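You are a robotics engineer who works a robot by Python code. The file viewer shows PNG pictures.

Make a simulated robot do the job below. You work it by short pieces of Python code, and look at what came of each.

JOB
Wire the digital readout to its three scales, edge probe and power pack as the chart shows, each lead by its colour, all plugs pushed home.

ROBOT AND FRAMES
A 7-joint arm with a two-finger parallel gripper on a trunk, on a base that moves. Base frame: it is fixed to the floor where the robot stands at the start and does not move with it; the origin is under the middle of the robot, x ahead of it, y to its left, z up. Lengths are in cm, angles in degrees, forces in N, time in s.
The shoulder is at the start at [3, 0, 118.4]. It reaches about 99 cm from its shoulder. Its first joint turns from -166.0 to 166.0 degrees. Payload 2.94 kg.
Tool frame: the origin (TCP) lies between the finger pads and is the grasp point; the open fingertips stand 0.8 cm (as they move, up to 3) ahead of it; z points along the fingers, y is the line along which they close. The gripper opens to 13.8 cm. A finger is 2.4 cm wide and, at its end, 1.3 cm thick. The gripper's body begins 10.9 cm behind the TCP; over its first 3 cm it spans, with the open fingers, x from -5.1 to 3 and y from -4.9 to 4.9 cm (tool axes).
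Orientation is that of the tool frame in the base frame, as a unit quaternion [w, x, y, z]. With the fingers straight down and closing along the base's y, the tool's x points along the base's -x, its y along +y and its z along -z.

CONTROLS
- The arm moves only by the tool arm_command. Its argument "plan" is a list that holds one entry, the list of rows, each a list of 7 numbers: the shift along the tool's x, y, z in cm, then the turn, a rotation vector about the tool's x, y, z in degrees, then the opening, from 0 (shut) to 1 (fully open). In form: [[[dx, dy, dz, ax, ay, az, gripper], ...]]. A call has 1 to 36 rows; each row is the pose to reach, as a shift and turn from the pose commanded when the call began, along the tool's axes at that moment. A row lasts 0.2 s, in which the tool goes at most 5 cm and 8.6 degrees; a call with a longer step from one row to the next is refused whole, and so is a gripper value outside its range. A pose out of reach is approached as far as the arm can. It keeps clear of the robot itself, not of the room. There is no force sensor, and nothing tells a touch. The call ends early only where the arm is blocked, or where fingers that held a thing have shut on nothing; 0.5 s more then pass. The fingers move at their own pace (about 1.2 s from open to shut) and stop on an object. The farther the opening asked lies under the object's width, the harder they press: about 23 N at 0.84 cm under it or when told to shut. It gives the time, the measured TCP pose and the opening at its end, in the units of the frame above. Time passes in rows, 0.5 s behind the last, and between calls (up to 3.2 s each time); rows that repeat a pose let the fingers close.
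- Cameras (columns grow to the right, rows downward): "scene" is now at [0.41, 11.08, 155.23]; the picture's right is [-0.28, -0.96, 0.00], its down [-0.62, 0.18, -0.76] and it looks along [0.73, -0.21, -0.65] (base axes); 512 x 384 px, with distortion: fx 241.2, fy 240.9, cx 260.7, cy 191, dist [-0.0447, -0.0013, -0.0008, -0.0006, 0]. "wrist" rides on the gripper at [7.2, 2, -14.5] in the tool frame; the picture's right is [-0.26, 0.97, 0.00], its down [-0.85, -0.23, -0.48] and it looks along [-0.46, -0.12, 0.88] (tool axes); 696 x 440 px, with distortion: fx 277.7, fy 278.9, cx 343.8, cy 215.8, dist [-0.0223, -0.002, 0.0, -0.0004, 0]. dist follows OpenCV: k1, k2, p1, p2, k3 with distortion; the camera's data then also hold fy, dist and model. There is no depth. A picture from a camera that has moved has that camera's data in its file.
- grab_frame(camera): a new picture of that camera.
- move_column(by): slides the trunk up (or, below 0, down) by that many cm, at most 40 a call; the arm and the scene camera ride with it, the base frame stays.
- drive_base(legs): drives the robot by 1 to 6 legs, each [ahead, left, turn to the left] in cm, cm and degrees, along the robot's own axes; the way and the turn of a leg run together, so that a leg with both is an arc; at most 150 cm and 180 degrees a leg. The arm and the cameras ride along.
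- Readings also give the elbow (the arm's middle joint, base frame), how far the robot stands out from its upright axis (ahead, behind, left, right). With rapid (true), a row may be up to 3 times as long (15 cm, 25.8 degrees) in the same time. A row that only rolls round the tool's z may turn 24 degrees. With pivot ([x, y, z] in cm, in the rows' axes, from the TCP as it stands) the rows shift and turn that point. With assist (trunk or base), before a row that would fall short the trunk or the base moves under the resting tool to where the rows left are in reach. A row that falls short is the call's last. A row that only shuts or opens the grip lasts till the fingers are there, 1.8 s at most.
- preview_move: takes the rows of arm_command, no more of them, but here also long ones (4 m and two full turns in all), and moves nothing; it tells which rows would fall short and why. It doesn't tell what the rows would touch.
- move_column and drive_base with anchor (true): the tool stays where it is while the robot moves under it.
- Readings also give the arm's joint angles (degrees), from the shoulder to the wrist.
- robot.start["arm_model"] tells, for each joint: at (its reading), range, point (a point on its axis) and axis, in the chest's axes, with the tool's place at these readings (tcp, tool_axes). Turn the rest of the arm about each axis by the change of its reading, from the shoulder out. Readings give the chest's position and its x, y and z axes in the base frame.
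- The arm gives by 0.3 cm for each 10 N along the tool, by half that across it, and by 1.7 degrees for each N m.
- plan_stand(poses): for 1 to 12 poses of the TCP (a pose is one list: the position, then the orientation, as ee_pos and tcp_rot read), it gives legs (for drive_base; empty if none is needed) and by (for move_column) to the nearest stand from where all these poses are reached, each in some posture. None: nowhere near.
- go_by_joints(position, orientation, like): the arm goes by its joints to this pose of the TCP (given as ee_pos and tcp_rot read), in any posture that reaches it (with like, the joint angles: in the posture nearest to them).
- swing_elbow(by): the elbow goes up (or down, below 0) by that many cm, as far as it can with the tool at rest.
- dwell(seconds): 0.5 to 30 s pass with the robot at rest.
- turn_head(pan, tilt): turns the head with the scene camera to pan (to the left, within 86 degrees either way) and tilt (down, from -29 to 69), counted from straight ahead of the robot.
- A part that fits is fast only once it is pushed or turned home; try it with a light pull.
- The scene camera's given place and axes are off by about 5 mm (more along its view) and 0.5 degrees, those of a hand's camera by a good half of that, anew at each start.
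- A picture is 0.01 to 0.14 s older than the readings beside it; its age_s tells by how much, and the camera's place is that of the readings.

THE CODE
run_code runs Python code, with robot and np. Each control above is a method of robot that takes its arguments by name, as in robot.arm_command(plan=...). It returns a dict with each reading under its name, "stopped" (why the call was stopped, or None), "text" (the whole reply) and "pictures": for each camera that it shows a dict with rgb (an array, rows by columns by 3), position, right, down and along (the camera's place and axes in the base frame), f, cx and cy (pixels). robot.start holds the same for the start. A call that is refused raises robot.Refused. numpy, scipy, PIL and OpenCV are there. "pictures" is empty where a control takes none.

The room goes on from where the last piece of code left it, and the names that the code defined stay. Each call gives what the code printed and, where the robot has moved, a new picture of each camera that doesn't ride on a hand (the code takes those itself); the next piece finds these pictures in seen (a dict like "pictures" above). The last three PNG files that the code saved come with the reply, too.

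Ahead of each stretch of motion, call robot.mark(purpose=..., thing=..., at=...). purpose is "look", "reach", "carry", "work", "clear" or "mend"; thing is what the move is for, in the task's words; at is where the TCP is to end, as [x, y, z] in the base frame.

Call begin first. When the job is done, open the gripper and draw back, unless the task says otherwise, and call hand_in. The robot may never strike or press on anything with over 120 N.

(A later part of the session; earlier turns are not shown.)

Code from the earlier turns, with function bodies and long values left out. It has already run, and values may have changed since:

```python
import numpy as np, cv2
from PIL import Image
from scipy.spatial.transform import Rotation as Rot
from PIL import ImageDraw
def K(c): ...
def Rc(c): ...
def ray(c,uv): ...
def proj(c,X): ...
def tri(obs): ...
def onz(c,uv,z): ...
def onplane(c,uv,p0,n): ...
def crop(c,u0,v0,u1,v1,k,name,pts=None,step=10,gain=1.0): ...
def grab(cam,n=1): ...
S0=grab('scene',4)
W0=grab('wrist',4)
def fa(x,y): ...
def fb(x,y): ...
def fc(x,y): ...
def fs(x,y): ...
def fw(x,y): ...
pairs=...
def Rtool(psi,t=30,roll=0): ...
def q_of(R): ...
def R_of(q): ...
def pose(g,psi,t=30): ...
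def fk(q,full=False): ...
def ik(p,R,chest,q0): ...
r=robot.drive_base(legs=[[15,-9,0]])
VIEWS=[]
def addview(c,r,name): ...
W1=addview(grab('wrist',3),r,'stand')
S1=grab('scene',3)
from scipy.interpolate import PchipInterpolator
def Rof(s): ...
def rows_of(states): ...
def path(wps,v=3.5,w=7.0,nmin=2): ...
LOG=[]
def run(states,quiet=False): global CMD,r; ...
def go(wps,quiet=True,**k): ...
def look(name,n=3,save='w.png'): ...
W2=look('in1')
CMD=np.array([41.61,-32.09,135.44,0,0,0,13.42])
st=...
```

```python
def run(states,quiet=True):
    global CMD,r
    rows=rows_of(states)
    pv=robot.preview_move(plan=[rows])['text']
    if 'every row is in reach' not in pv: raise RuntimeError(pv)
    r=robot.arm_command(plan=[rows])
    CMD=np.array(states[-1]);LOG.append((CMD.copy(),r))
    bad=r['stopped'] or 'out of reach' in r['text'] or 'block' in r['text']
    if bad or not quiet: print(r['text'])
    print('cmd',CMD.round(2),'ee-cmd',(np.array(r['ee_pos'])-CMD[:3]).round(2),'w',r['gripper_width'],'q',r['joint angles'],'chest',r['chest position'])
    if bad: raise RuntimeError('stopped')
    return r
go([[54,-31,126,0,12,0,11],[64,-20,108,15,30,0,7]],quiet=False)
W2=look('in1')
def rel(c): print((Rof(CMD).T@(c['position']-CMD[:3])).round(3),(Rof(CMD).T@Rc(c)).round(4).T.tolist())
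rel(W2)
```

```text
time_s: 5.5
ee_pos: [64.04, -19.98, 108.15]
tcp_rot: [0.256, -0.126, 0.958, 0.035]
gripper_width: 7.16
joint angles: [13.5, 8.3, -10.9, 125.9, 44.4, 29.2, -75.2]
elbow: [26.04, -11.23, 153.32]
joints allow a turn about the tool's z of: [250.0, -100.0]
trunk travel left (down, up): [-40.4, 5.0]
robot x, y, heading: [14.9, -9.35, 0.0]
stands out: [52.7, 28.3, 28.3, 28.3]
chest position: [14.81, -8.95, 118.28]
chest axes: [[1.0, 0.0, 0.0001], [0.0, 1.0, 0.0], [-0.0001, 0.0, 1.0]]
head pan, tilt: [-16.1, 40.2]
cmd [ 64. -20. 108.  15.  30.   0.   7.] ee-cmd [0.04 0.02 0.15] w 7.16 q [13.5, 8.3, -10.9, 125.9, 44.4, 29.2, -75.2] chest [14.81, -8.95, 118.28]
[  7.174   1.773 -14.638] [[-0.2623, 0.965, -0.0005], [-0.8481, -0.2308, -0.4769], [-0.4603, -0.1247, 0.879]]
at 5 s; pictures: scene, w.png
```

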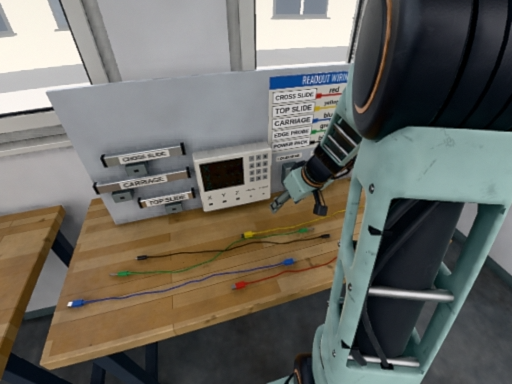

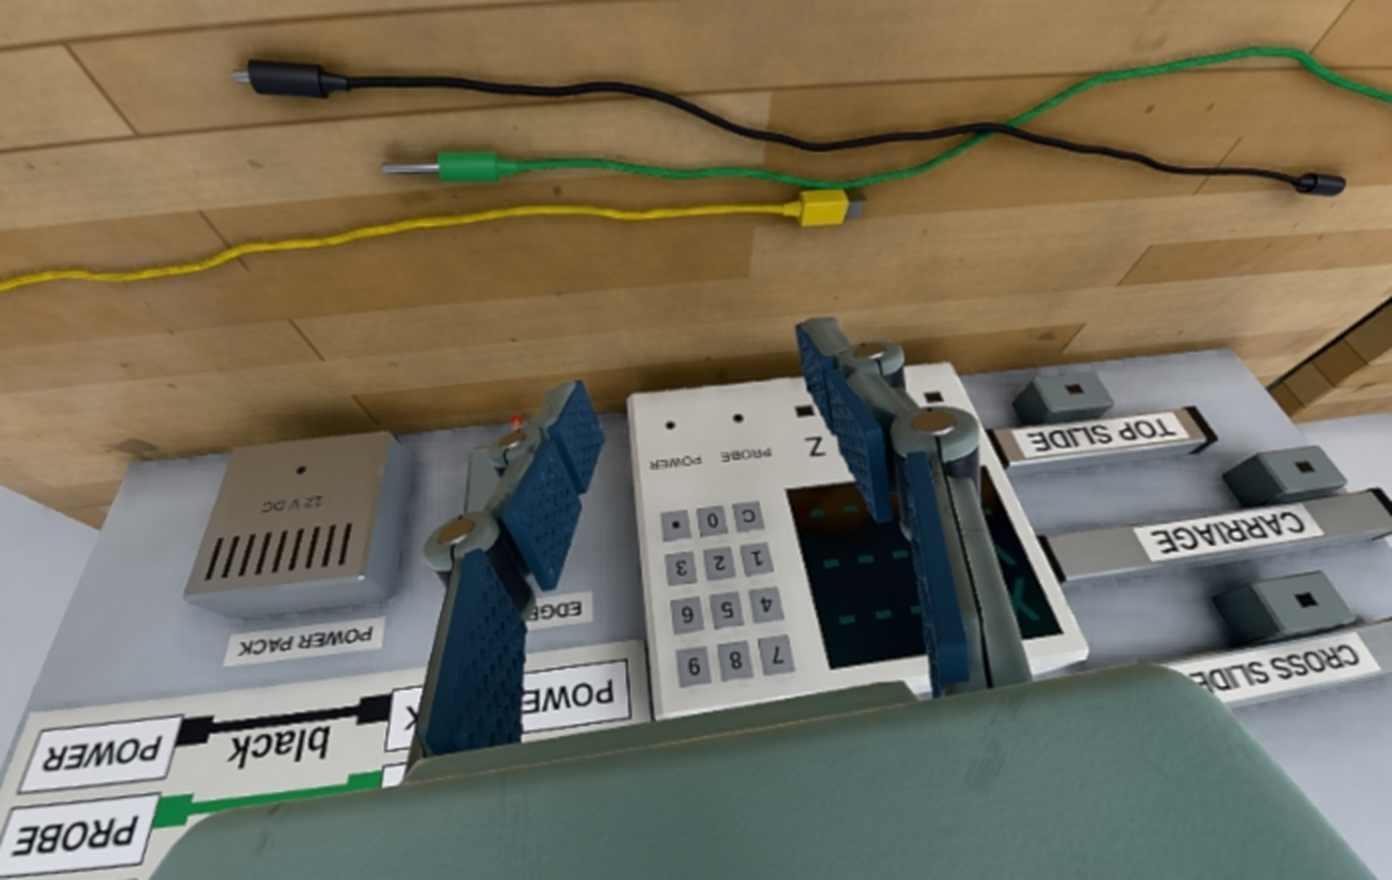

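```python
def sample(c,X):
    sh=X.shape[:-1];q=(X.reshape(-1,3)-c['position'])@Rc(c)
    z=np.maximum(q[:,2],1e-3);x=q[:,0]/z;y=q[:,1]/z;r2=np.minimum(x*x+y*y,4);k1,k2,p1,p2,_=c['dist']
    f=1+k1*r2+k2*r2*r2
    u=c['f']*(x*f+2*p1*x*y+p2*(r2+2*x*x))+c['cx'];v=c['fy']*(y*f+p1*(r2+2*y*y)+2*p2*x*y)+c['cy']
    u[(q[:,2]<0.5)|(r2>=4)]=-99
    return cv2.remap(c['rgb'],u.reshape(sh).astype(np.float32),v.reshape(sh).astype(np.float32),cv2.INTER_CUBIC)
def topview(c,x0,x1,y0,y1,z,res,name=None,step=5):
    xs=np.arange(x1,x0,-res);ys=np.arange(y1,y0,-res)
    X=np.stack(list(np.meshgrid(xs,ys,indexing='ij'))+[np.full((len(xs),len(ys)),z)],-1)
    a=sample(c,X);im=Image.fromarray(a);d=ImageDraw.Draw(im)
    for x in np.arange(np.ceil(x0/step)*step,x1,step): d.line([0,(x1-x)/res,8,(x1-x)/res],fill=(255,0,255));d.text((10,(x1-x)/res-5),'%g'%x,fill=(255,0,255))
    for y in np.arange(np.ceil(y0/step)*step,y1,step): d.line([(y1-y)/res,0,(y1-y)/res,8],fill=(255,0,255));d.text(((y1-y)/res+2,8),'%g'%y,fill=(255,0,255))
    if name: im.save(name)
    return im
crop(W2,380,75,450,125,16,'a.png')
crop(W2,310,170,696,330,4,'b.png',step=20)
topview(W2,55,95,-50,40,86.3,0.06,'c.png');
```

```text
at 5 s; pictures: a.png, b.png, c.png
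```

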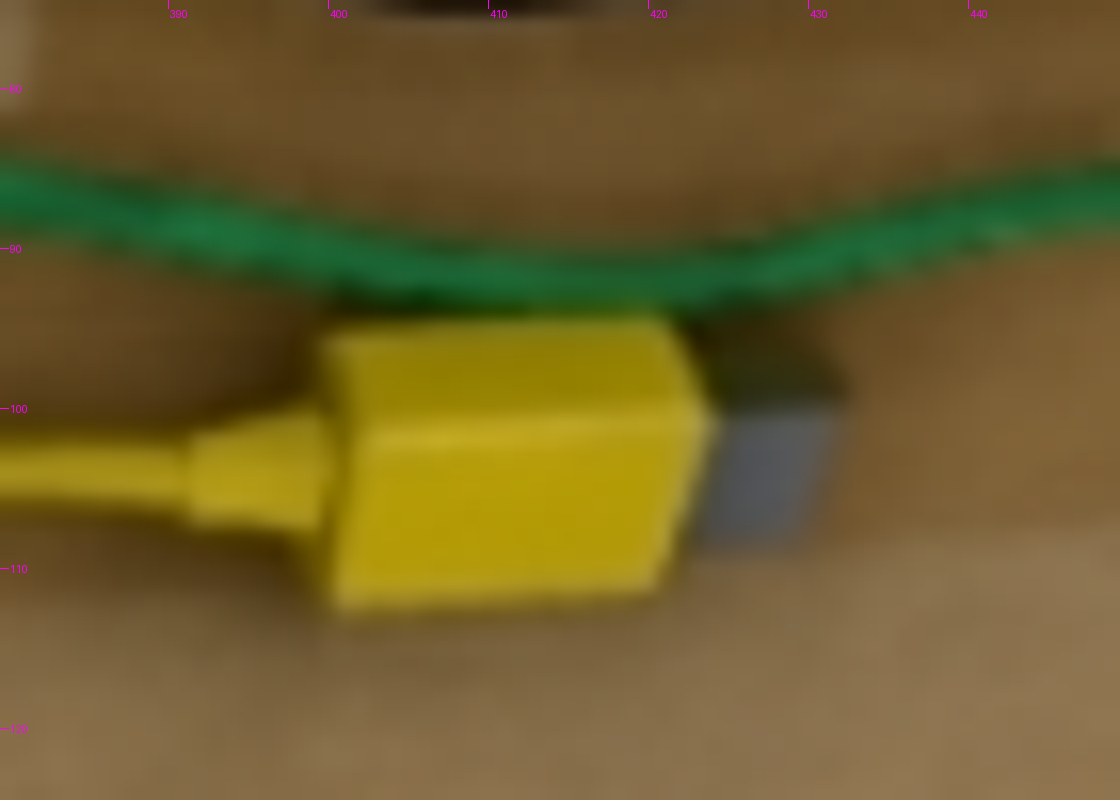

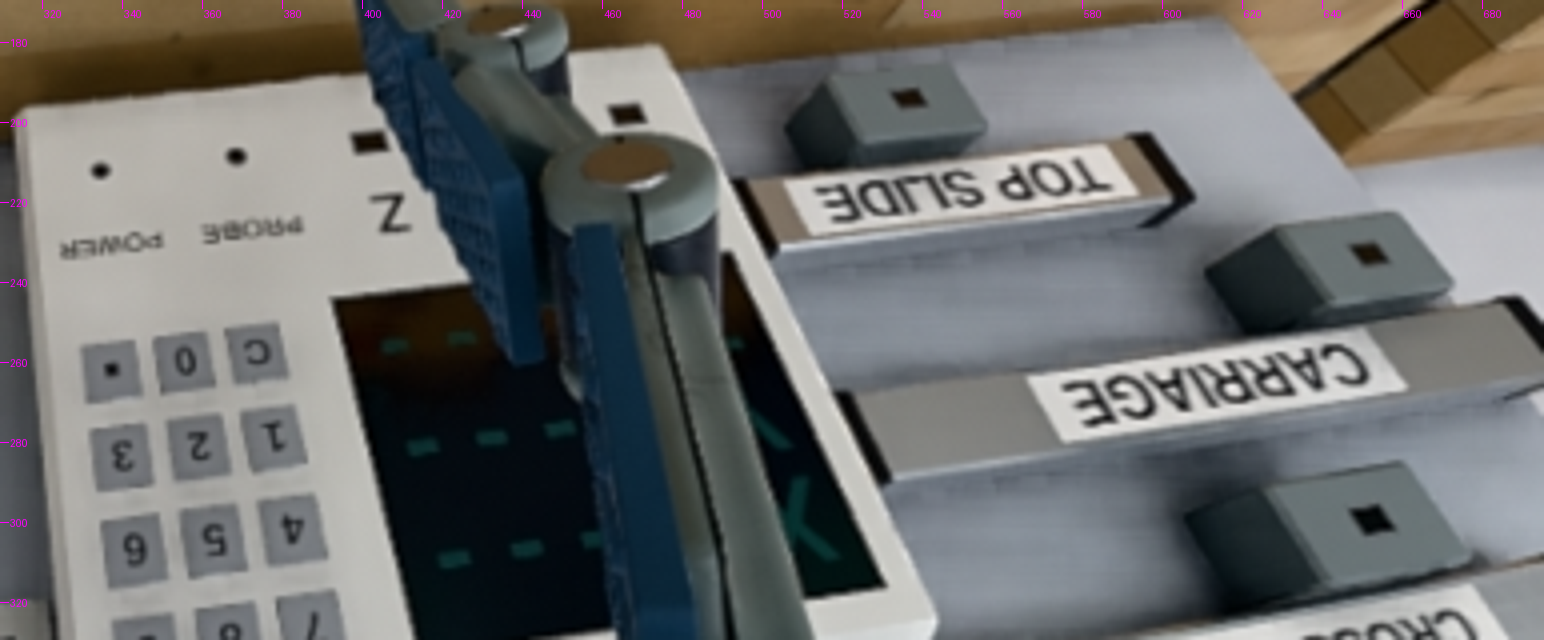

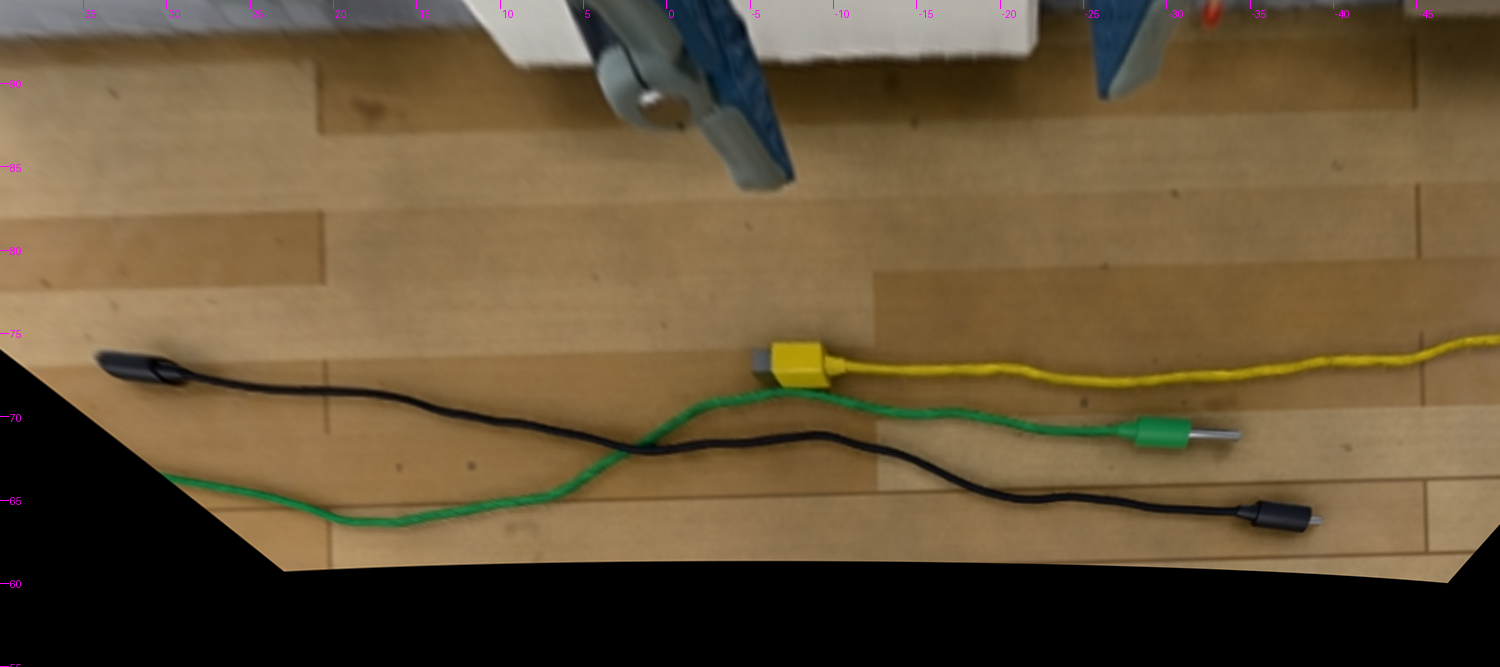

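```python
def setpose(c,p,R):
    c['position']=np.array(p);c['right'],c['down'],c['along']=R[:,0].copy(),R[:,1].copy(),R[:,2].copy()
def keep(c):
    if 'rp' not in c: c['rp']=np.array(c['position'],float);c['rR']=Rc(c)
for c in VIEWS+[S0,S1]: keep(c)
def dark(c,uv,rad=4):
    g=c['rgb'].astype(float).mean(2);u,v=uv
    for it in range(3):
        u0,v0=int(round(u)),int(round(v));P=g[v0-rad:v0+rad+1,u0-rad:u0+rad+1]
        bg=np.median(np.r_[P[0],P[-1],P[:,0],P[:,-1]]);lo=P.min()
        w=np.clip((bg-P)/(bg-lo)-0.15,0,0.6);yy,xx=np.mgrid[-rad:rad+1,-rad:rad+1]
        u=u0+(w*xx).sum()/w.sum();v=v0+(w*yy).sum()/w.sum()
    return np.array([u,v])
LM={}  # name -> dict(X, grp, obs{view index: uv})
def addobs(n,i,uv,grp='free'):
    LM.setdefault(n,dict(X=None,grp=grp,obs={}))['obs'][i]=np.array(uv,float)
for n in ['X','Y','Z','PROBE','POWER','edge','pack','carr','cross']:
    addobs(n,0,dark(W0,pairs[n][1],6 if n in('X','Y','Z','carr','cross') else 4),'ro' if n in ['X','Y','Z','PROBE','POWER'] else 'free')
for n,p in {'Y':(1003,514),'Z':(961,524),'PROBE':(919,533),'POWER':(878,543),'edge':(787,585),'pack':(675,592),'carr':(1361,506),'cross':(1378,583)}.items(): addobs(n,1,dark(W1,fw(*p),6 if n in('X','Y','Z','carr','cross') else 4))
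for n,p in {'X':(933,397),'Z':(805,411),'PROBE':(738,418),'POWER':(670,425),'pack':(301,470),'carr':(1304,467),'cross':(1306,600),'top':(1075,389)}.items(): addobs(n,2,dark(W2,fw(*p),7 if n in('X','carr','cross','top') else 6))
for n,L in LM.items():
    if len(L['obs'])>1:
        L['X'],res=tri([(VIEWS[i],uv) for i,uv in L['obs'].items()]);print(n,L['X'].round(2),res)
ims=[topview(c,44,95,-82,52,86.8,0.1,None,10) for c in VIEWS]
Image.fromarray(np.vstack([np.array(i) for i in ims])).save('a.png')
```

```text
X [85.3   2.   94.35] [array([-0.21,  1.53]), array([ 1.15, -2.46])]
Y [84.68 -3.16 94.52] [array([0.11, 0.07]), array([-0.13, -0.07])]
Z [85.89 -7.95 93.63] [array([0.77, 0.2 ]), array([-0.93, -0.44]), array([-0.07,  0.44])]
PROBE [ 85.03 -13.64  94.4 ] [array([-0.46,  0.16]), array([-0.61,  0.25]), array([ 1.92, -0.42])]
POWER [ 84.74 -18.86  94.71] [array([-0.4 ,  0.26]), array([-0.57, -0.08]), array([ 1.73, -0.13])]
edge [ 86.85 -31.22  96.68] [array([0.02, 0.01]), array([-0.02, -0.01])]
pack [ 86.12 -45.89  94.63] [array([-0.09,  0.15]), array([ 0.04, -0.12]), array([ 0.13, -0.06])]
carr [ 86.56  31.14 103.04] [array([ 0.31, -0.02]), array([-0.78,  0.52]), array([ 0.89, -0.4 ])]
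cross [ 86.66  23.41 112.66] [array([0.23, 0.2 ]), array([-0.76,  0.44]), array([ 1.07, -0.55])]
at 5 s; pictures: a.png
```

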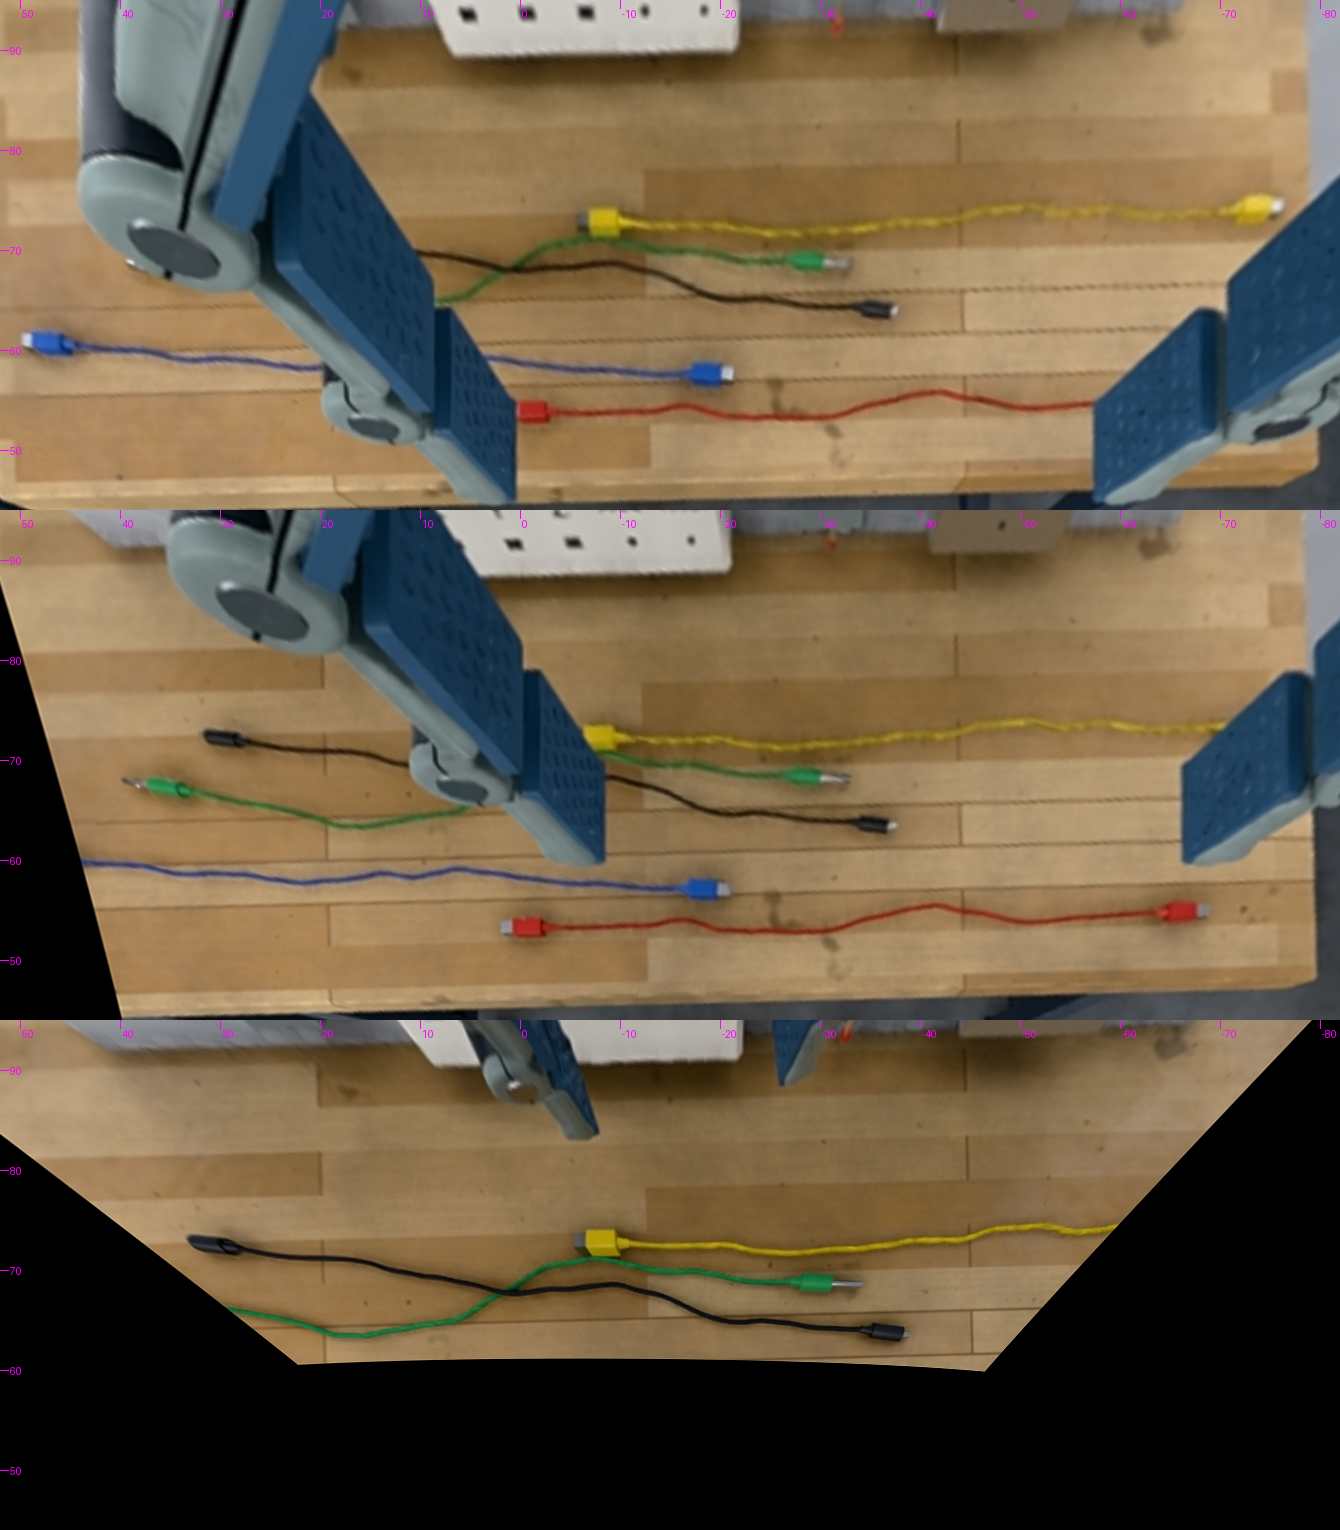

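```python
from scipy.sparse import lil_matrix
ZT=87.3;PHI=1.5;DRO=85.2   # bench height, board yaw, readout face x at y=0
HE=np.zeros(6)
def nb(phi=None):
    p=np.radians(PHI if phi is None else phi);return np.array([np.cos(p),np.sin(p),0]),np.array([-np.sin(p),np.cos(p),0])
UP=np.array([0,0,1.])
def axes_of(grp):
    if grp=='tab': return np.array([1.,0,0]),np.array([0,1.,0]),UP
    n,l=nb();return l,UP,n
def patch(c,X,a,b,n,res):
    g=np.arange(-n,n+1)*res;return sample(c,X+g[:,None,None]*a+g[None,:,None]*b)
def iswood(p):
    h=cv2.cvtColor(p,cv2.COLOR_RGB2HSV);return (h[...,0]>=10)&(h[...,0]<=21)&(h[...,1]>45)&(h[...,1]<225)&(h[...,2]>45)
def pxsize(c,X,a):
    return 0.1/np.linalg.norm(proj(c,X+0.1*a)[0]-proj(c,X)[0])
def inview(c,X,m=8):
    q=(X-c['position'])@Rc(c)
    if q[2]<3 or (q[0]**2+q[1]**2)/q[2]**2>3: return False
    u,v=proj(c,X)[0];return m<u<c['rgb'].shape[1]-m and m<v<c['rgb'].shape[0]-m
def match(ca,uva,cb,X,grp,srch=0.8,thr=0.8):
    a,b,n=axes_of(grp);X0=onplane(ca,uva,X,n)
    if not inview(cb,X0): return None
    sa=np.array([pxsize(ca,X0,a),pxsize(ca,X0,b)]);sb=np.array([pxsize(cb,X0,a),pxsize(cb,X0,b)]);sm=np.maximum(sa,sb)
    res=sm.min()/2;half=np.clip(7*sm.mean(),0.8,2.2) if grp!='free' else 1.15
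    N=int(half/res);M=int(srch/res)+2
    A=patch(ca,X0,a,b,N,res);B=patch(cb,X0,a,b,N+M,res)
    def prep(P,s):
        g=P.astype(np.float32).mean(2);sg=np.sqrt(np.maximum(sm**2-s**2,0)*0.45+(0.3*sm)**2)/res
        return cv2.GaussianBlur(g,(0,0),sigmaX=sg[1],sigmaY=sg[0])
    C=cv2.matchTemplate(prep(B,sb),prep(A,sa),cv2.TM_CCOEFF_NORMED);i,j=np.unravel_index(C.argmax(),C.shape)
    if C[i,j]<thr or min(i,j)<1 or max(i,j)>2*M-1: return None
    Bc=B[i:i+2*N+1,j:j+2*N+1]
    if grp=='tab' and (iswood(A).mean()<0.985 or iswood(Bc).mean()<0.985): return None
    H=np.array([[C[i+1,j]+C[i-1,j]-2*C[i,j],(C[i+1,j+1]+C[i-1,j-1]-C[i+1,j-1]-C[i-1,j+1])/4],[0,C[i,j+1]+C[i,j-1]-2*C[i,j]]]);H[1,0]=H[0,1]
    ev=np.linalg.eigvalsh(-H)
    if ev[0]<=0 or ev[0]/ev[1]<0.06: return None
    d=-np.linalg.solve(H,[(C[i+1,j]-C[i-1,j])/2,(C[i,j+1]-C[i,j-1])/2])
    if np.abs(d).max()>1.2: return None
    return proj(cb,X0+((i+d[0]-M)*a+(j+d[1]-M)*b)*res)[0]
def newmarks(i,maxn=60):
    c=VIEWS[i];g=cv2.GaussianBlur(np.log(c['rgb'].astype(np.float32).mean(2)+20),(0,0),1.0)
    m=cv2.erode(cv2.morphologyEx(iswood(c['rgb']).astype(np.uint8),cv2.MORPH_CLOSE,np.ones((2,2))),np.ones((15,15)))
    F=cv2.goodFeaturesToTrack(g,maxn,0.01,10,mask=m,blockSize=5);k=0
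    for uv in ([] if F is None else F[:,0]):
        X=onz(c,uv,ZT)
        if not(49<X[0]<88 and -77<X[1]<48) or not inview(c,X): continue
        if any(L['grp']=='tab' and np.linalg.norm(L['X']-X)<1.0 for L in LM.values()): continue
        LM['t%d_%d'%(i,k)]=dict(X=X,grp='tab',obs={i:np.array(uv,float)});k+=1
    return k
def track(i,srch=0.8,redo=False):
    c=VIEWS[i];k=0
    for n,L in LM.items():
        if L['X'] is None: continue
        first=next(iter(L['obs']))
        if i==first or (i in L['obs'] and not redo): continue
        L['obs'].pop(i,None)
        if not inview(c,L['X']): continue
        j=min(L['obs'],key=lambda j:np.linalg.norm(VIEWS[j]['position']-L['X'])*(0.8 if j==first else 1))
        uv=match(VIEWS[j],L['obs'][j],c,L['X'],L['grp'],srch,0.85 if L['grp']=='tab' else 0.93)
        if uv is not None: L['obs'][i]=uv;k+=1
    return k
def projn(c,q):
    x=q[:,0]/q[:,2];y=q[:,1]/q[:,2];r2=x*x+y*y;k1,k2,p1,p2,_=c['dist'];f=1+k1*r2+k2*r2*r2
    return np.stack([c['f']*(x*f+2*p1*x*y+p2*(r2+2*x*x))+c['cx'],c['fy']*(y*f+p1*(r2+2*y*y)+2*p2*x*y)+c['cy']],1)
def BA(verbose=True,sp=0.07,sr=0.12):
    global HE,ZT,PHI,DRO,COV
    names=[n for n,L in LM.items() if len(L['obs'])>1];nv=len(VIEWS);nl=len(names)
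    O=[(i,k,uv) for k,n in enumerate(names) for i,uv in LM[n]['obs'].items()]
    vi=np.array([o[0] for o in O]);li=np.array([o[1] for o in O]);UV=np.array([o[2] for o in O])
    tab=np.array([LM[n]['grp']=='tab' for n in names]);ro=np.array([LM[n]['grp']=='ro' for n in names])
    rp=np.array([c['rp'] for c in VIEWS]);rR=np.array([c['rR'] for c in VIEWS])
    x=np.r_[HE,ZT,PHI,DRO,np.ravel([c.get('dx',np.zeros(6)) for c in VIEWS]),np.ravel([LM[n]['X'] for n in names])]
    sig=np.tile([sp]*3+[sr]*3,(nv,1));sig[0]*=2
    def unpack(x):
        D=x[9:9+6*nv].reshape(nv,6);X=x[9+6*nv:].reshape(nl,3)
        R=Rot.from_rotvec(np.radians(D[:,3:])).as_matrix()@rR@Rot.from_rotvec(np.radians(x[3:6])).as_matrix()
        return D,X,R,rp+rR@x[:3]+D[:,:3]
    def f(x):
        D,X,R,p=unpack(x);q=np.einsum('ni,nij->nj',X[li]-p[vi],R[vi]);n,_=nb(x[7])
        pl=tab*(X[:,2]-x[6])+ro*((X-[x[8],0,0])@n)
        return np.r_[((projn(VIEWS[0],q)-UV)/0.3).ravel(),pl/0.01,(D/sig).ravel(),x[:3]/0.3,x[3:6]/0.3]
    no=len(O)
    for it in range(7):
        r0=f(x);J=np.zeros((len(r0),len(x)));e=1e-5
        for k in range(9): y=x.copy();y[k]+=e;J[:,k]=(f(y)-r0)/e
        ro_=np.arange(2*no)
        for k in range(6):
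            y=x.copy();y[9+k:9+6*nv:6]+=e;d=(f(y)-r0)/e;J[ro_,9+6*np.repeat(vi,2)+k]=d[:2*no];ii=2*no+nl+6*np.arange(nv)+k;J[ii,9+6*np.arange(nv)+k]=d[ii]
        for k in range(3):
            y=x.copy();y[9+6*nv+k::3]+=e;d=(f(y)-r0)/e;J[ro_,9+6*nv+3*np.repeat(li,2)+k]=d[:2*no];ii=2*no+np.arange(nl);J[ii,9+6*nv+3*np.arange(nl)+k]=d[ii]
        en=np.linalg.norm(r0[:2*no].reshape(-1,2),axis=1);w=np.ones(len(r0));w[:2*no]=np.repeat(1/np.sqrt(1+(en/(20 if it<1 else 1.5))**2),2)
        import scipy.sparse as sps
        Jw=sps.csr_matrix(J*w[:,None]);Hh=(Jw.T@Jw).toarray()+1e-4*np.eye(len(x));x=x-np.linalg.solve(Hh,Jw.T@(r0*w))
    COV=np.linalg.inv(Hh);sd=np.sqrt(np.diag(COV))
    D,X,R,p=unpack(x);HE=x[:6];ZT,PHI,DRO=x[6:9]
    for i,c in enumerate(VIEWS): setpose(c,p[i],R[i]);c['dx']=D[i]
    for k,n in enumerate(names): LM[n]['X']=X[k];LM[n]['sd']=sd[9+6*nv+3*k:][:3]
    for n,L in LM.items():
        if len(L['obs'])==1 and L['X'] is not None:
            (i,uv),=L['obs'].items();L['X']=onz(VIEWS[i],uv,ZT) if L['grp']=='tab' else onplane(VIEWS[i],uv,[DRO,0,0] if L['grp']=='ro' else L['X'],nb()[0])
    if verbose: print('HE',HE.round(3),'+-',sd[:6].round(2),'ZT %.2f PHI %.2f DRO %.2f'%(ZT,PHI,DRO),sd[6:9].round(2),'obs',no,'med px %.2f'%(np.median(en)*.3),'bad',(en>4).sum(),'last dx',D[-1].round(2))
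LM['top']['X']=onplane(W2,LM['top']['obs'][2],[86.8,15,93],nb()[0])
print(newmarks(2,80),newmarks(1,80))
for k,p in enumerate([(675,526),(712,521),(748,516),(681,566),(720,562),(758,558),(686,613),(726,608),(766,604),(693,665),(735,660),(776,655),(815,447),(790,490),(830,667),(690,463),(735,456)]):
    LM['k%d'%k]=dict(X=onplane(W2,fw(*p),[DRO,0,0],nb()[0]),grp='ro',obs={2:np.array(fw(*p))})
print([track(i,1.2) for i in range(3)]);BA()
print([track(i,0.5,True) for i in range(3)]);BA()
SOCK=['X','Y','Z','PROBE','POWER','edge','pack','carr','cross','top']
for n in SOCK: print(n,LM[n]['X'].round(2),list(LM[n]['obs']))
```

```text
57 50
[43, 39, 13]
HE [ 0.099  0.14  -0.051 -0.076 -0.366  0.098] +- [0.29 0.27 0.23 0.16 0.15 0.16] ZT 88.20 PHI 1.04 DRO 85.10 [0.36 0.81 0.33] obs 185 med px 0.08 bad 6 last dx [-0.02  0.03 -0.01  0.    0.08  0.01]
[40, 43, 18]
HE [ 0.089  0.118 -0.064 -0.124 -0.372  0.07 ] +- [0.29 0.27 0.23 0.16 0.15 0.16] ZT 88.20 PHI 1.19 DRO 85.07 [0.36 0.84 0.34] obs 171 med px 0.07 bad 0 last dx [-0.02  0.03 -0.01 -0.    0.06  0.02]
X [85.04  1.56 94.37] [0]
Y [85.15 -3.66 94.38] [0, 1]
Z [85.25 -8.83 94.36] [0]
PROBE [ 85.36 -14.03  94.4 ] [0, 1, 2]
POWER [ 85.47 -19.23  94.36] [0, 1, 2]
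edge [ 87.37 -31.81  96.59] [0, 1]
pack [ 87.01 -46.75  94.18] [0, 1, 2]
carr [ 86.45  30.17 103.29] [0, 1, 2]
cross [ 86.6   22.69 112.78] [0, 2]
top [86.79 15.22 93.74] [2]
at 5 s; pictures: none, as the robot has not moved
```

```python
def f16(x,y): return (380+x/16-.5,75+y/16-.5)
b0=onz(W2,f16(322,340),ZT);b1=onz(W2,f16(668,314),ZT);print(b0,b1)
u=(b1-b0)/np.linalg.norm(b1-b0);nn=np.cross(u,UP)
t0=onplane(W2,f16(352,440),b0,nn);t1=onplane(W2,f16(712,420),b0,nn);print(t0,t1)
print(onz(W2,f16(328,614),t0[2]),onz(W2,f16(660,594),t0[2]))
print('nose',onz(W2,f16(845,402),t0[2]-.35),onz(W2,f16(795,548),t0[2]-.35))
print('green',[onz(W2,f16(*p),ZT+.22).round(2) for p in [(330,255),(500,282),(650,283),(600,256),(600,310)]])
def frontview(c,X,hw,hh,res):
    n,l=nb();a=np.arange(hh,-hh-1e-9,-res);b=np.arange(hw,-hw-1e-9,-res)
    return sample(c,X+a[:,None,None]*UP+b[None,:,None]*l)
Image.fromarray(np.vstack([np.hstack([frontview(W2,LM[n]['X'],1.5,1.5,0.01) for n in ns]) for ns in (['X','Z','PROBE','POWER'],['top','carr','cross','pack'])])).save('a.png')
crop(W2,250,145,460,270,7,'b.png');crop(W2,100,15,280,105,8,'c.png');
```

```text
[ 70.69870472 -10.57934756  88.19747919] [70.63254992 -7.87351312 88.19747919]
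[ 70.70039662 -10.64854892  89.41370402] [70.63351962 -7.91317514 89.50418099]
[ 72.23273353 -10.52880685  89.41370402] [72.23078605 -7.86916434 89.41370402]
nose [70.85964458 -6.66894463 89.06370402] [72.14818648 -6.69040868 89.06370402]
green [array([ 69.84, -10.74,  88.42]), array([70.14, -9.37, 88.42]), array([70.21, -8.19, 88.42]), array([69.96, -8.64, 88.42]), array([70.42, -8.53, 88.42])]
at 5 s; pictures: a.png, b.png, c.png
```

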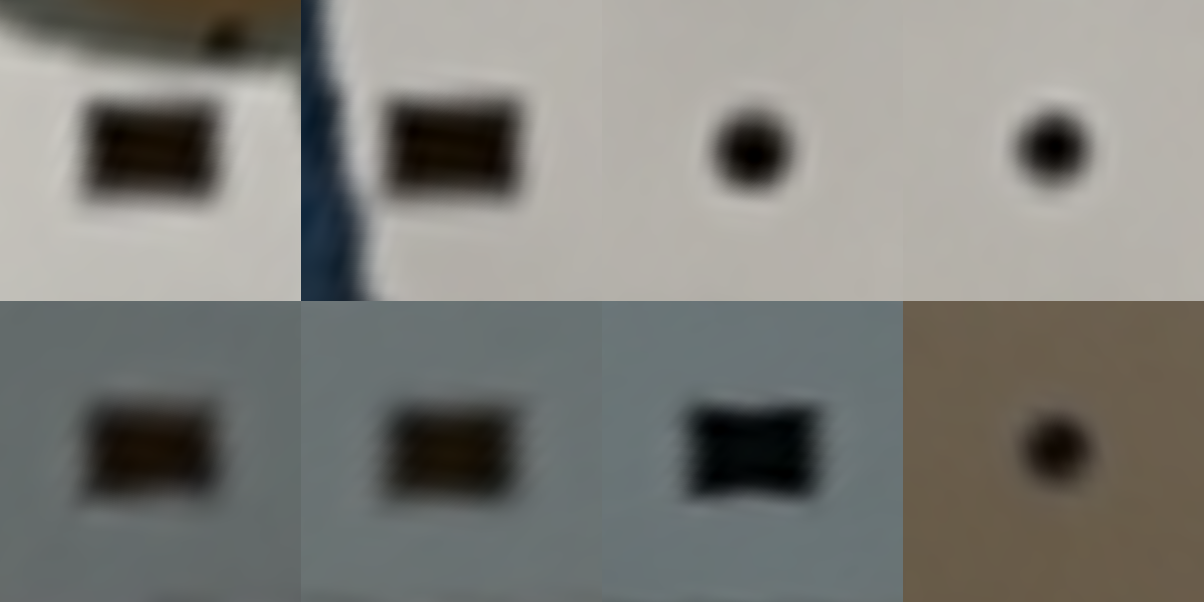

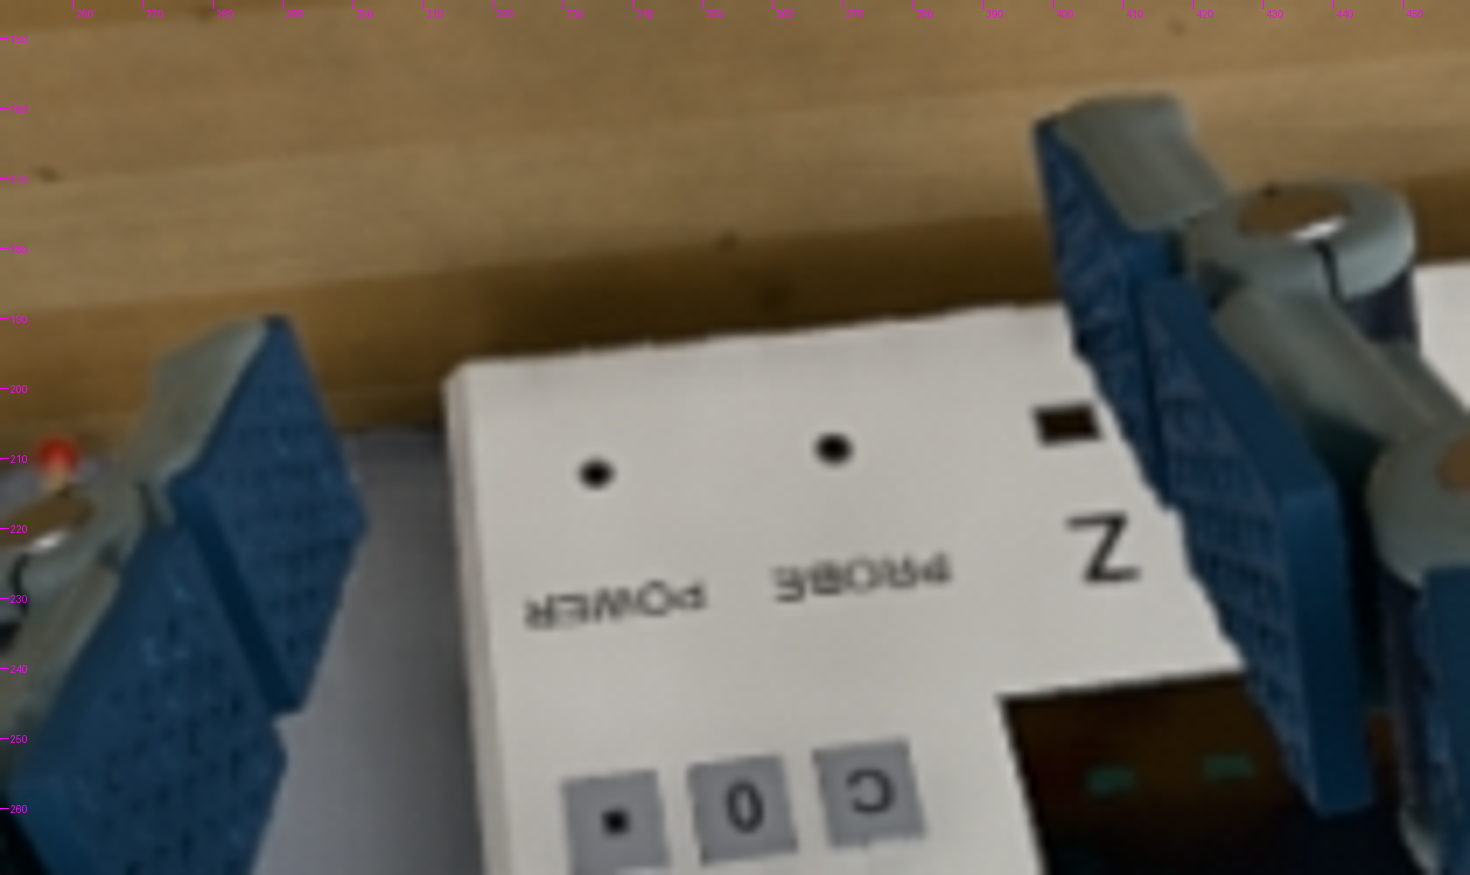

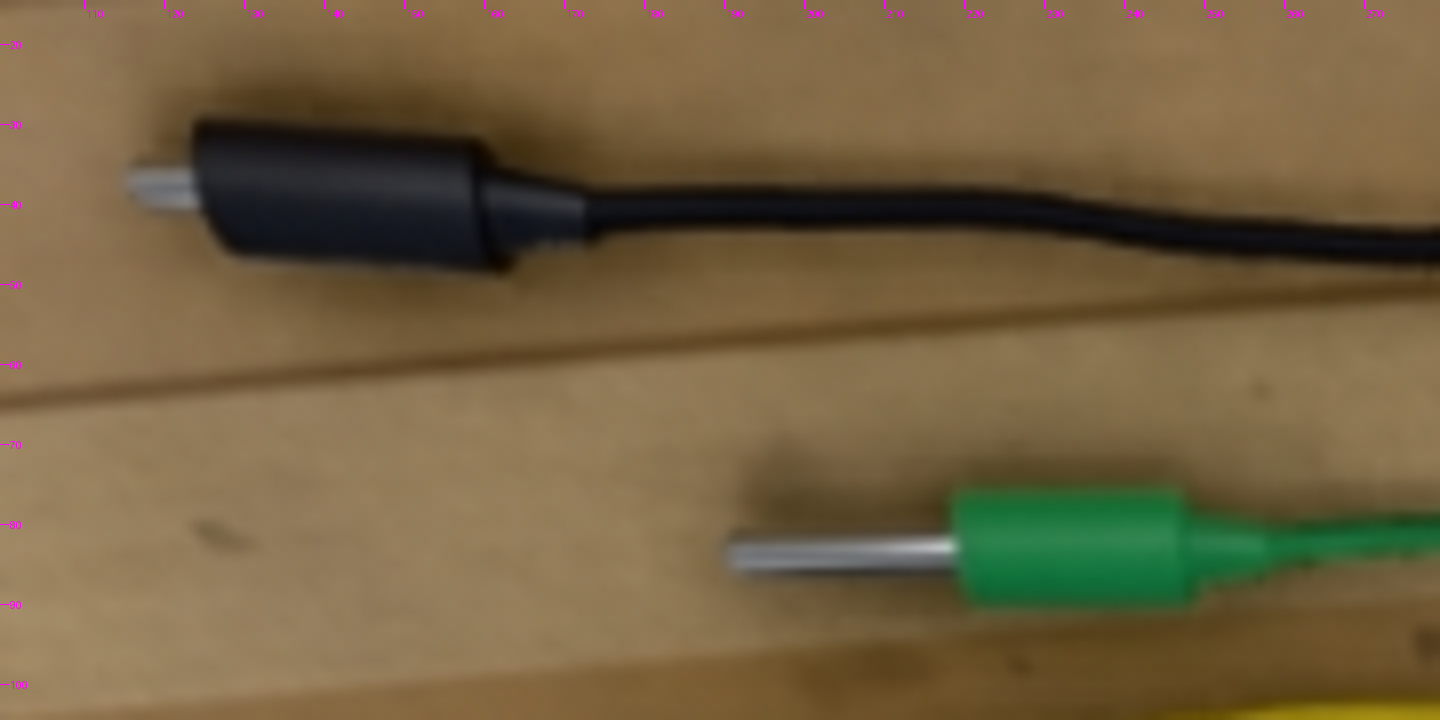

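```python
MP=np.array([7.18,1.82,-14.58]);MR=Rc(dict(right=[-0.2614,0.9652,-0.001],down=[-0.8492,-0.2304,-0.4752],along=[-0.4589,-0.1234,0.8799]))
def toolcam(c):
    d=dict(c);setpose(d,MP+MR@HE[:3],MR@Rot.from_rotvec(np.radians(HE[3:])).as_matrix());return d
def toolpose(c):
    t=toolcam(c);R=Rc(c)@Rc(t).T;return c['position']-R@t['position'],R
T=toolcam(W2);Y=np.array([0,1.,0]);Xa=np.array([1.,0,0])
f7=lambda x,y:(250+x/7-.5,145+y/7-.5)
for p in [(288,318),(368,520),(298,712),(192,478)]: print(onplane(T,f7(*p),[0,-3.58,0],Y).round(2))
print(onplane(T,f7(1035,122),[0,3.58,0],Y).round(2))
T2=dict(T);T2['position']=T['position']-[0,7.16,0]
print(tri([(T,f7(288,318)),(T2,f7(1035,122))]))
T=toolcam(W1);T2=dict(T);T2['position']=T['position']-[0,13.82,0]
print(tri([(T,fw(471,432)),(T2,fw(924,316))]),tri([(T,fw(502,490)),(T2,fw(929,393))]))
for p in [(471,432),(502,490),(464,558),(414,493)]: print(onplane(T,fw(*p),[0,-6.91,0],Y).round(2))
for p in [(924,316),(929,393),(981,441),(981,358)]: print(onplane(T,fw(*p),[0,6.91,0],Y).round(2))
```

```text
[ 0.95 -3.58  2.5 ]
[-1.35 -3.58  2.51]
[-1.1  -3.58 -1.22]
[ 1.23 -3.58 -1.28]
[1.28 3.58 1.61]
(array([ 1.03167426, -3.51019291,  2.27936138]), [array([-0.03, -0.12]), array([0.03, 0.12])])
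(array([ 1.01166131, -6.86122259,  0.40370171]), [array([-0.05, -0.16]), array([0.04, 0.18])]) (array([-1.3455479 , -6.8825858 ,  0.44686202]), [array([0.21, 0.98]), array([-0.26, -1.08])])
[ 0.97 -6.91  0.48]
[-1.31 -6.91  0.53]
[-1.23 -6.91 -2.9 ]
[ 1.27 -6.91 -3.26]
[1.08 6.91 0.26]
[-1.36  6.91  0.33]
[-1.06  6.91 -3.07]
[ 1.17  6.91 -3.18]
at 5 s; pictures: none, as the robot has not moved
```

```python
TILT=25
def look(name,n=3,save='w.png',fit=True,nm=40):
    c=addview(grab('wrist',n),r,name);c['cmd']=CMD.copy();keep(c)
    setpose(c,c['rp']+c['rR']@HE[:3],c['rR']@Rot.from_rotvec(np.radians(HE[3:])).as_matrix())
    if save: Image.fromarray(c['rgb']).resize((1392,880),Image.LANCZOS).save(save)
    if fit:
        i=len(VIEWS)-1;k=track(i,0.7);BA(False);k=track(i,0.3,True);BA();m=newmarks(i,nm) if nm else 0
        p,R=toolpose(c);print(name,i,'tracked',k,'new',m,'tool-cmd',(p-CMD[:3]).round(2),np.degrees(Rot.from_matrix(R@Rof(CMD).T).as_rotvec()).round(2))
    else: VIEWS.pop()
    return c
robot.mark(purpose='reach',thing='yellow lead, left plug',at=[71.4,-10.5,91.9])
go([[69,-15.5,101,55,26,0,4.5]]);W3=look('in2',save='a.png')
go([[71.45,-11.3,95.5,91,TILT,0,3.0]]);W4=look('hoverYL')
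for n in SOCK: print(n,LM[n]['X'].round(2),list(LM[n]['obs']))
```

```text
cmd [ 69.  -15.5 101.   55.   26.    0.    4.5] ee-cmd [ 0.03 -0.08  0.17] w 4.67 q [17.5, 28.8, -3.4, 107.0, 40.0, 44.8, -104.7] chest [14.8, -8.94, 118.28]
HE [-0.005 -0.007 -0.206 -0.165 -0.357  0.055] +- [0.15 0.22 0.17 0.1  0.14 0.14] ZT 88.16 PHI 1.10 DRO 84.99 [0.31 0.38 0.19] obs 226 med px 0.08 bad 3 last dx [ 0.02 -0.03  0.01 -0.01 -0.01 -0.  ]
in2 3 tracked 40 new 6 tool-cmd [-0.09 -0.05  0.08] [ 0.13 -0.1   0.03]
cmd [ 71.45 -11.3   95.5   91.    25.     0.     3.  ] ee-cmd [-0.01 -0.04  0.16] w 3.13 q [14.9, 44.4, 0.7, 88.7, 28.4, 57.4, -123.0] chest [14.8, -8.95, 118.29]
HE [-0.044  0.052 -0.206 -0.17  -0.329  0.117] +- [0.1  0.2  0.14 0.08 0.13 0.13] ZT 88.25 PHI 1.02 DRO 85.06 [0.28 0.33 0.14] obs 266 med px 0.09 bad 3 last dx [ 0.01  0.01 -0.01 -0.02  0.08  0.07]
hoverYL 4 tracked 31 new 17 tool-cmd [-0.11 -0.05  0.11] [ 0.14  0.01 -0.17]
X [85.04  1.52 94.42] [0, 3]
Y [85.13 -3.69 94.42] [0, 1, 3, 4]
Z [85.22 -8.89 94.42] [0, 4]
PROBE [ 85.31 -14.1   94.43] [0, 1, 2, 4]
POWER [ 85.41 -19.3   94.4 ] [0, 1, 2, 3]
edge [ 87.29 -31.89  96.64] [0, 1]
pack [ 86.9  -46.84  94.23] [0, 1, 2]
carr [ 86.38  30.14 103.41] [0, 1, 2]
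cross [ 86.51  22.63 112.91] [0, 2]
top [86.79 15.24 93.81] [2, 3]
at 9 s; pictures: scene, a.png, w.png
```

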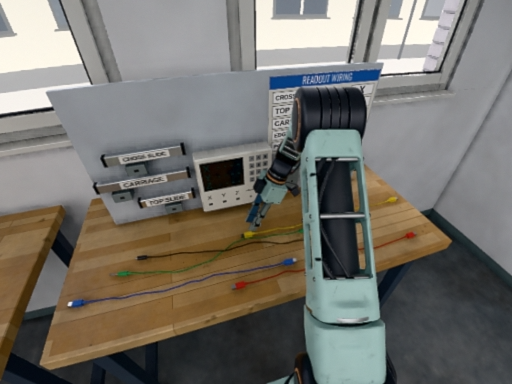

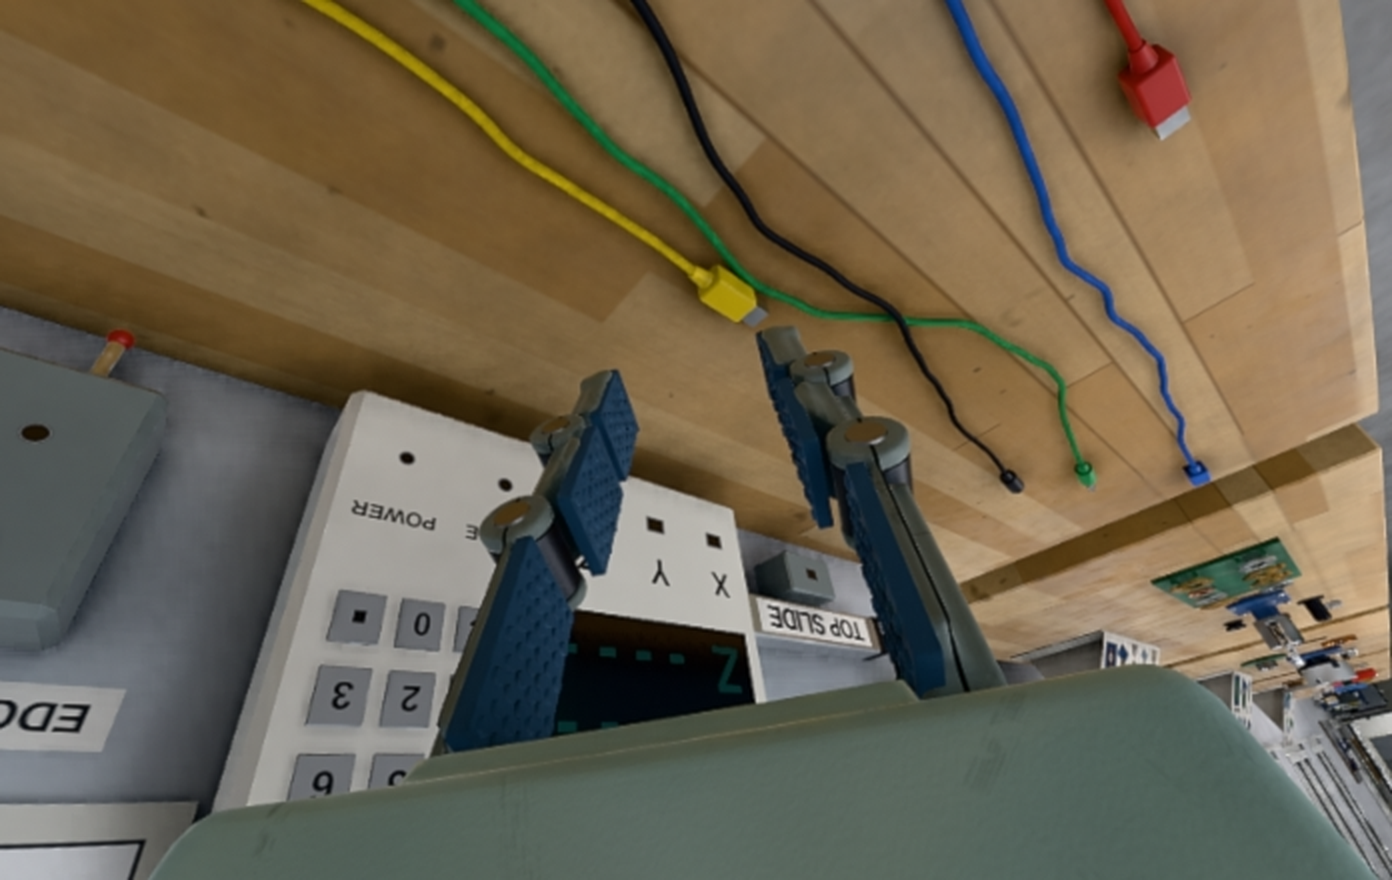

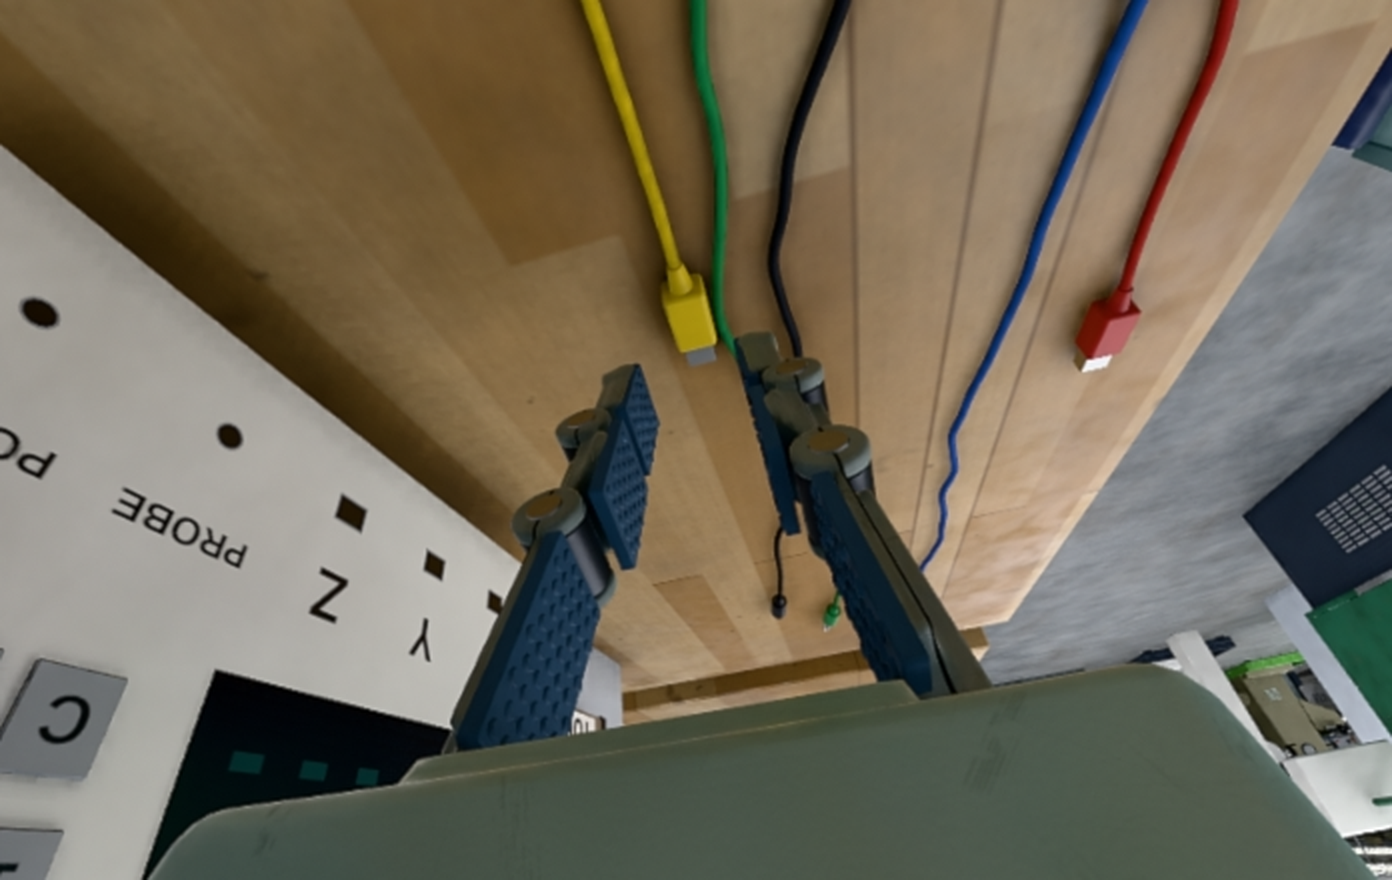

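```python
crop(W4,300,125,390,225,12,'a.png');crop(W3,335,120,395,170,20,'b.png');crop(W3,550,10,610,75,16,'c.png');
```

```text
at 9 s; pictures: a.png, b.png, c.png
```

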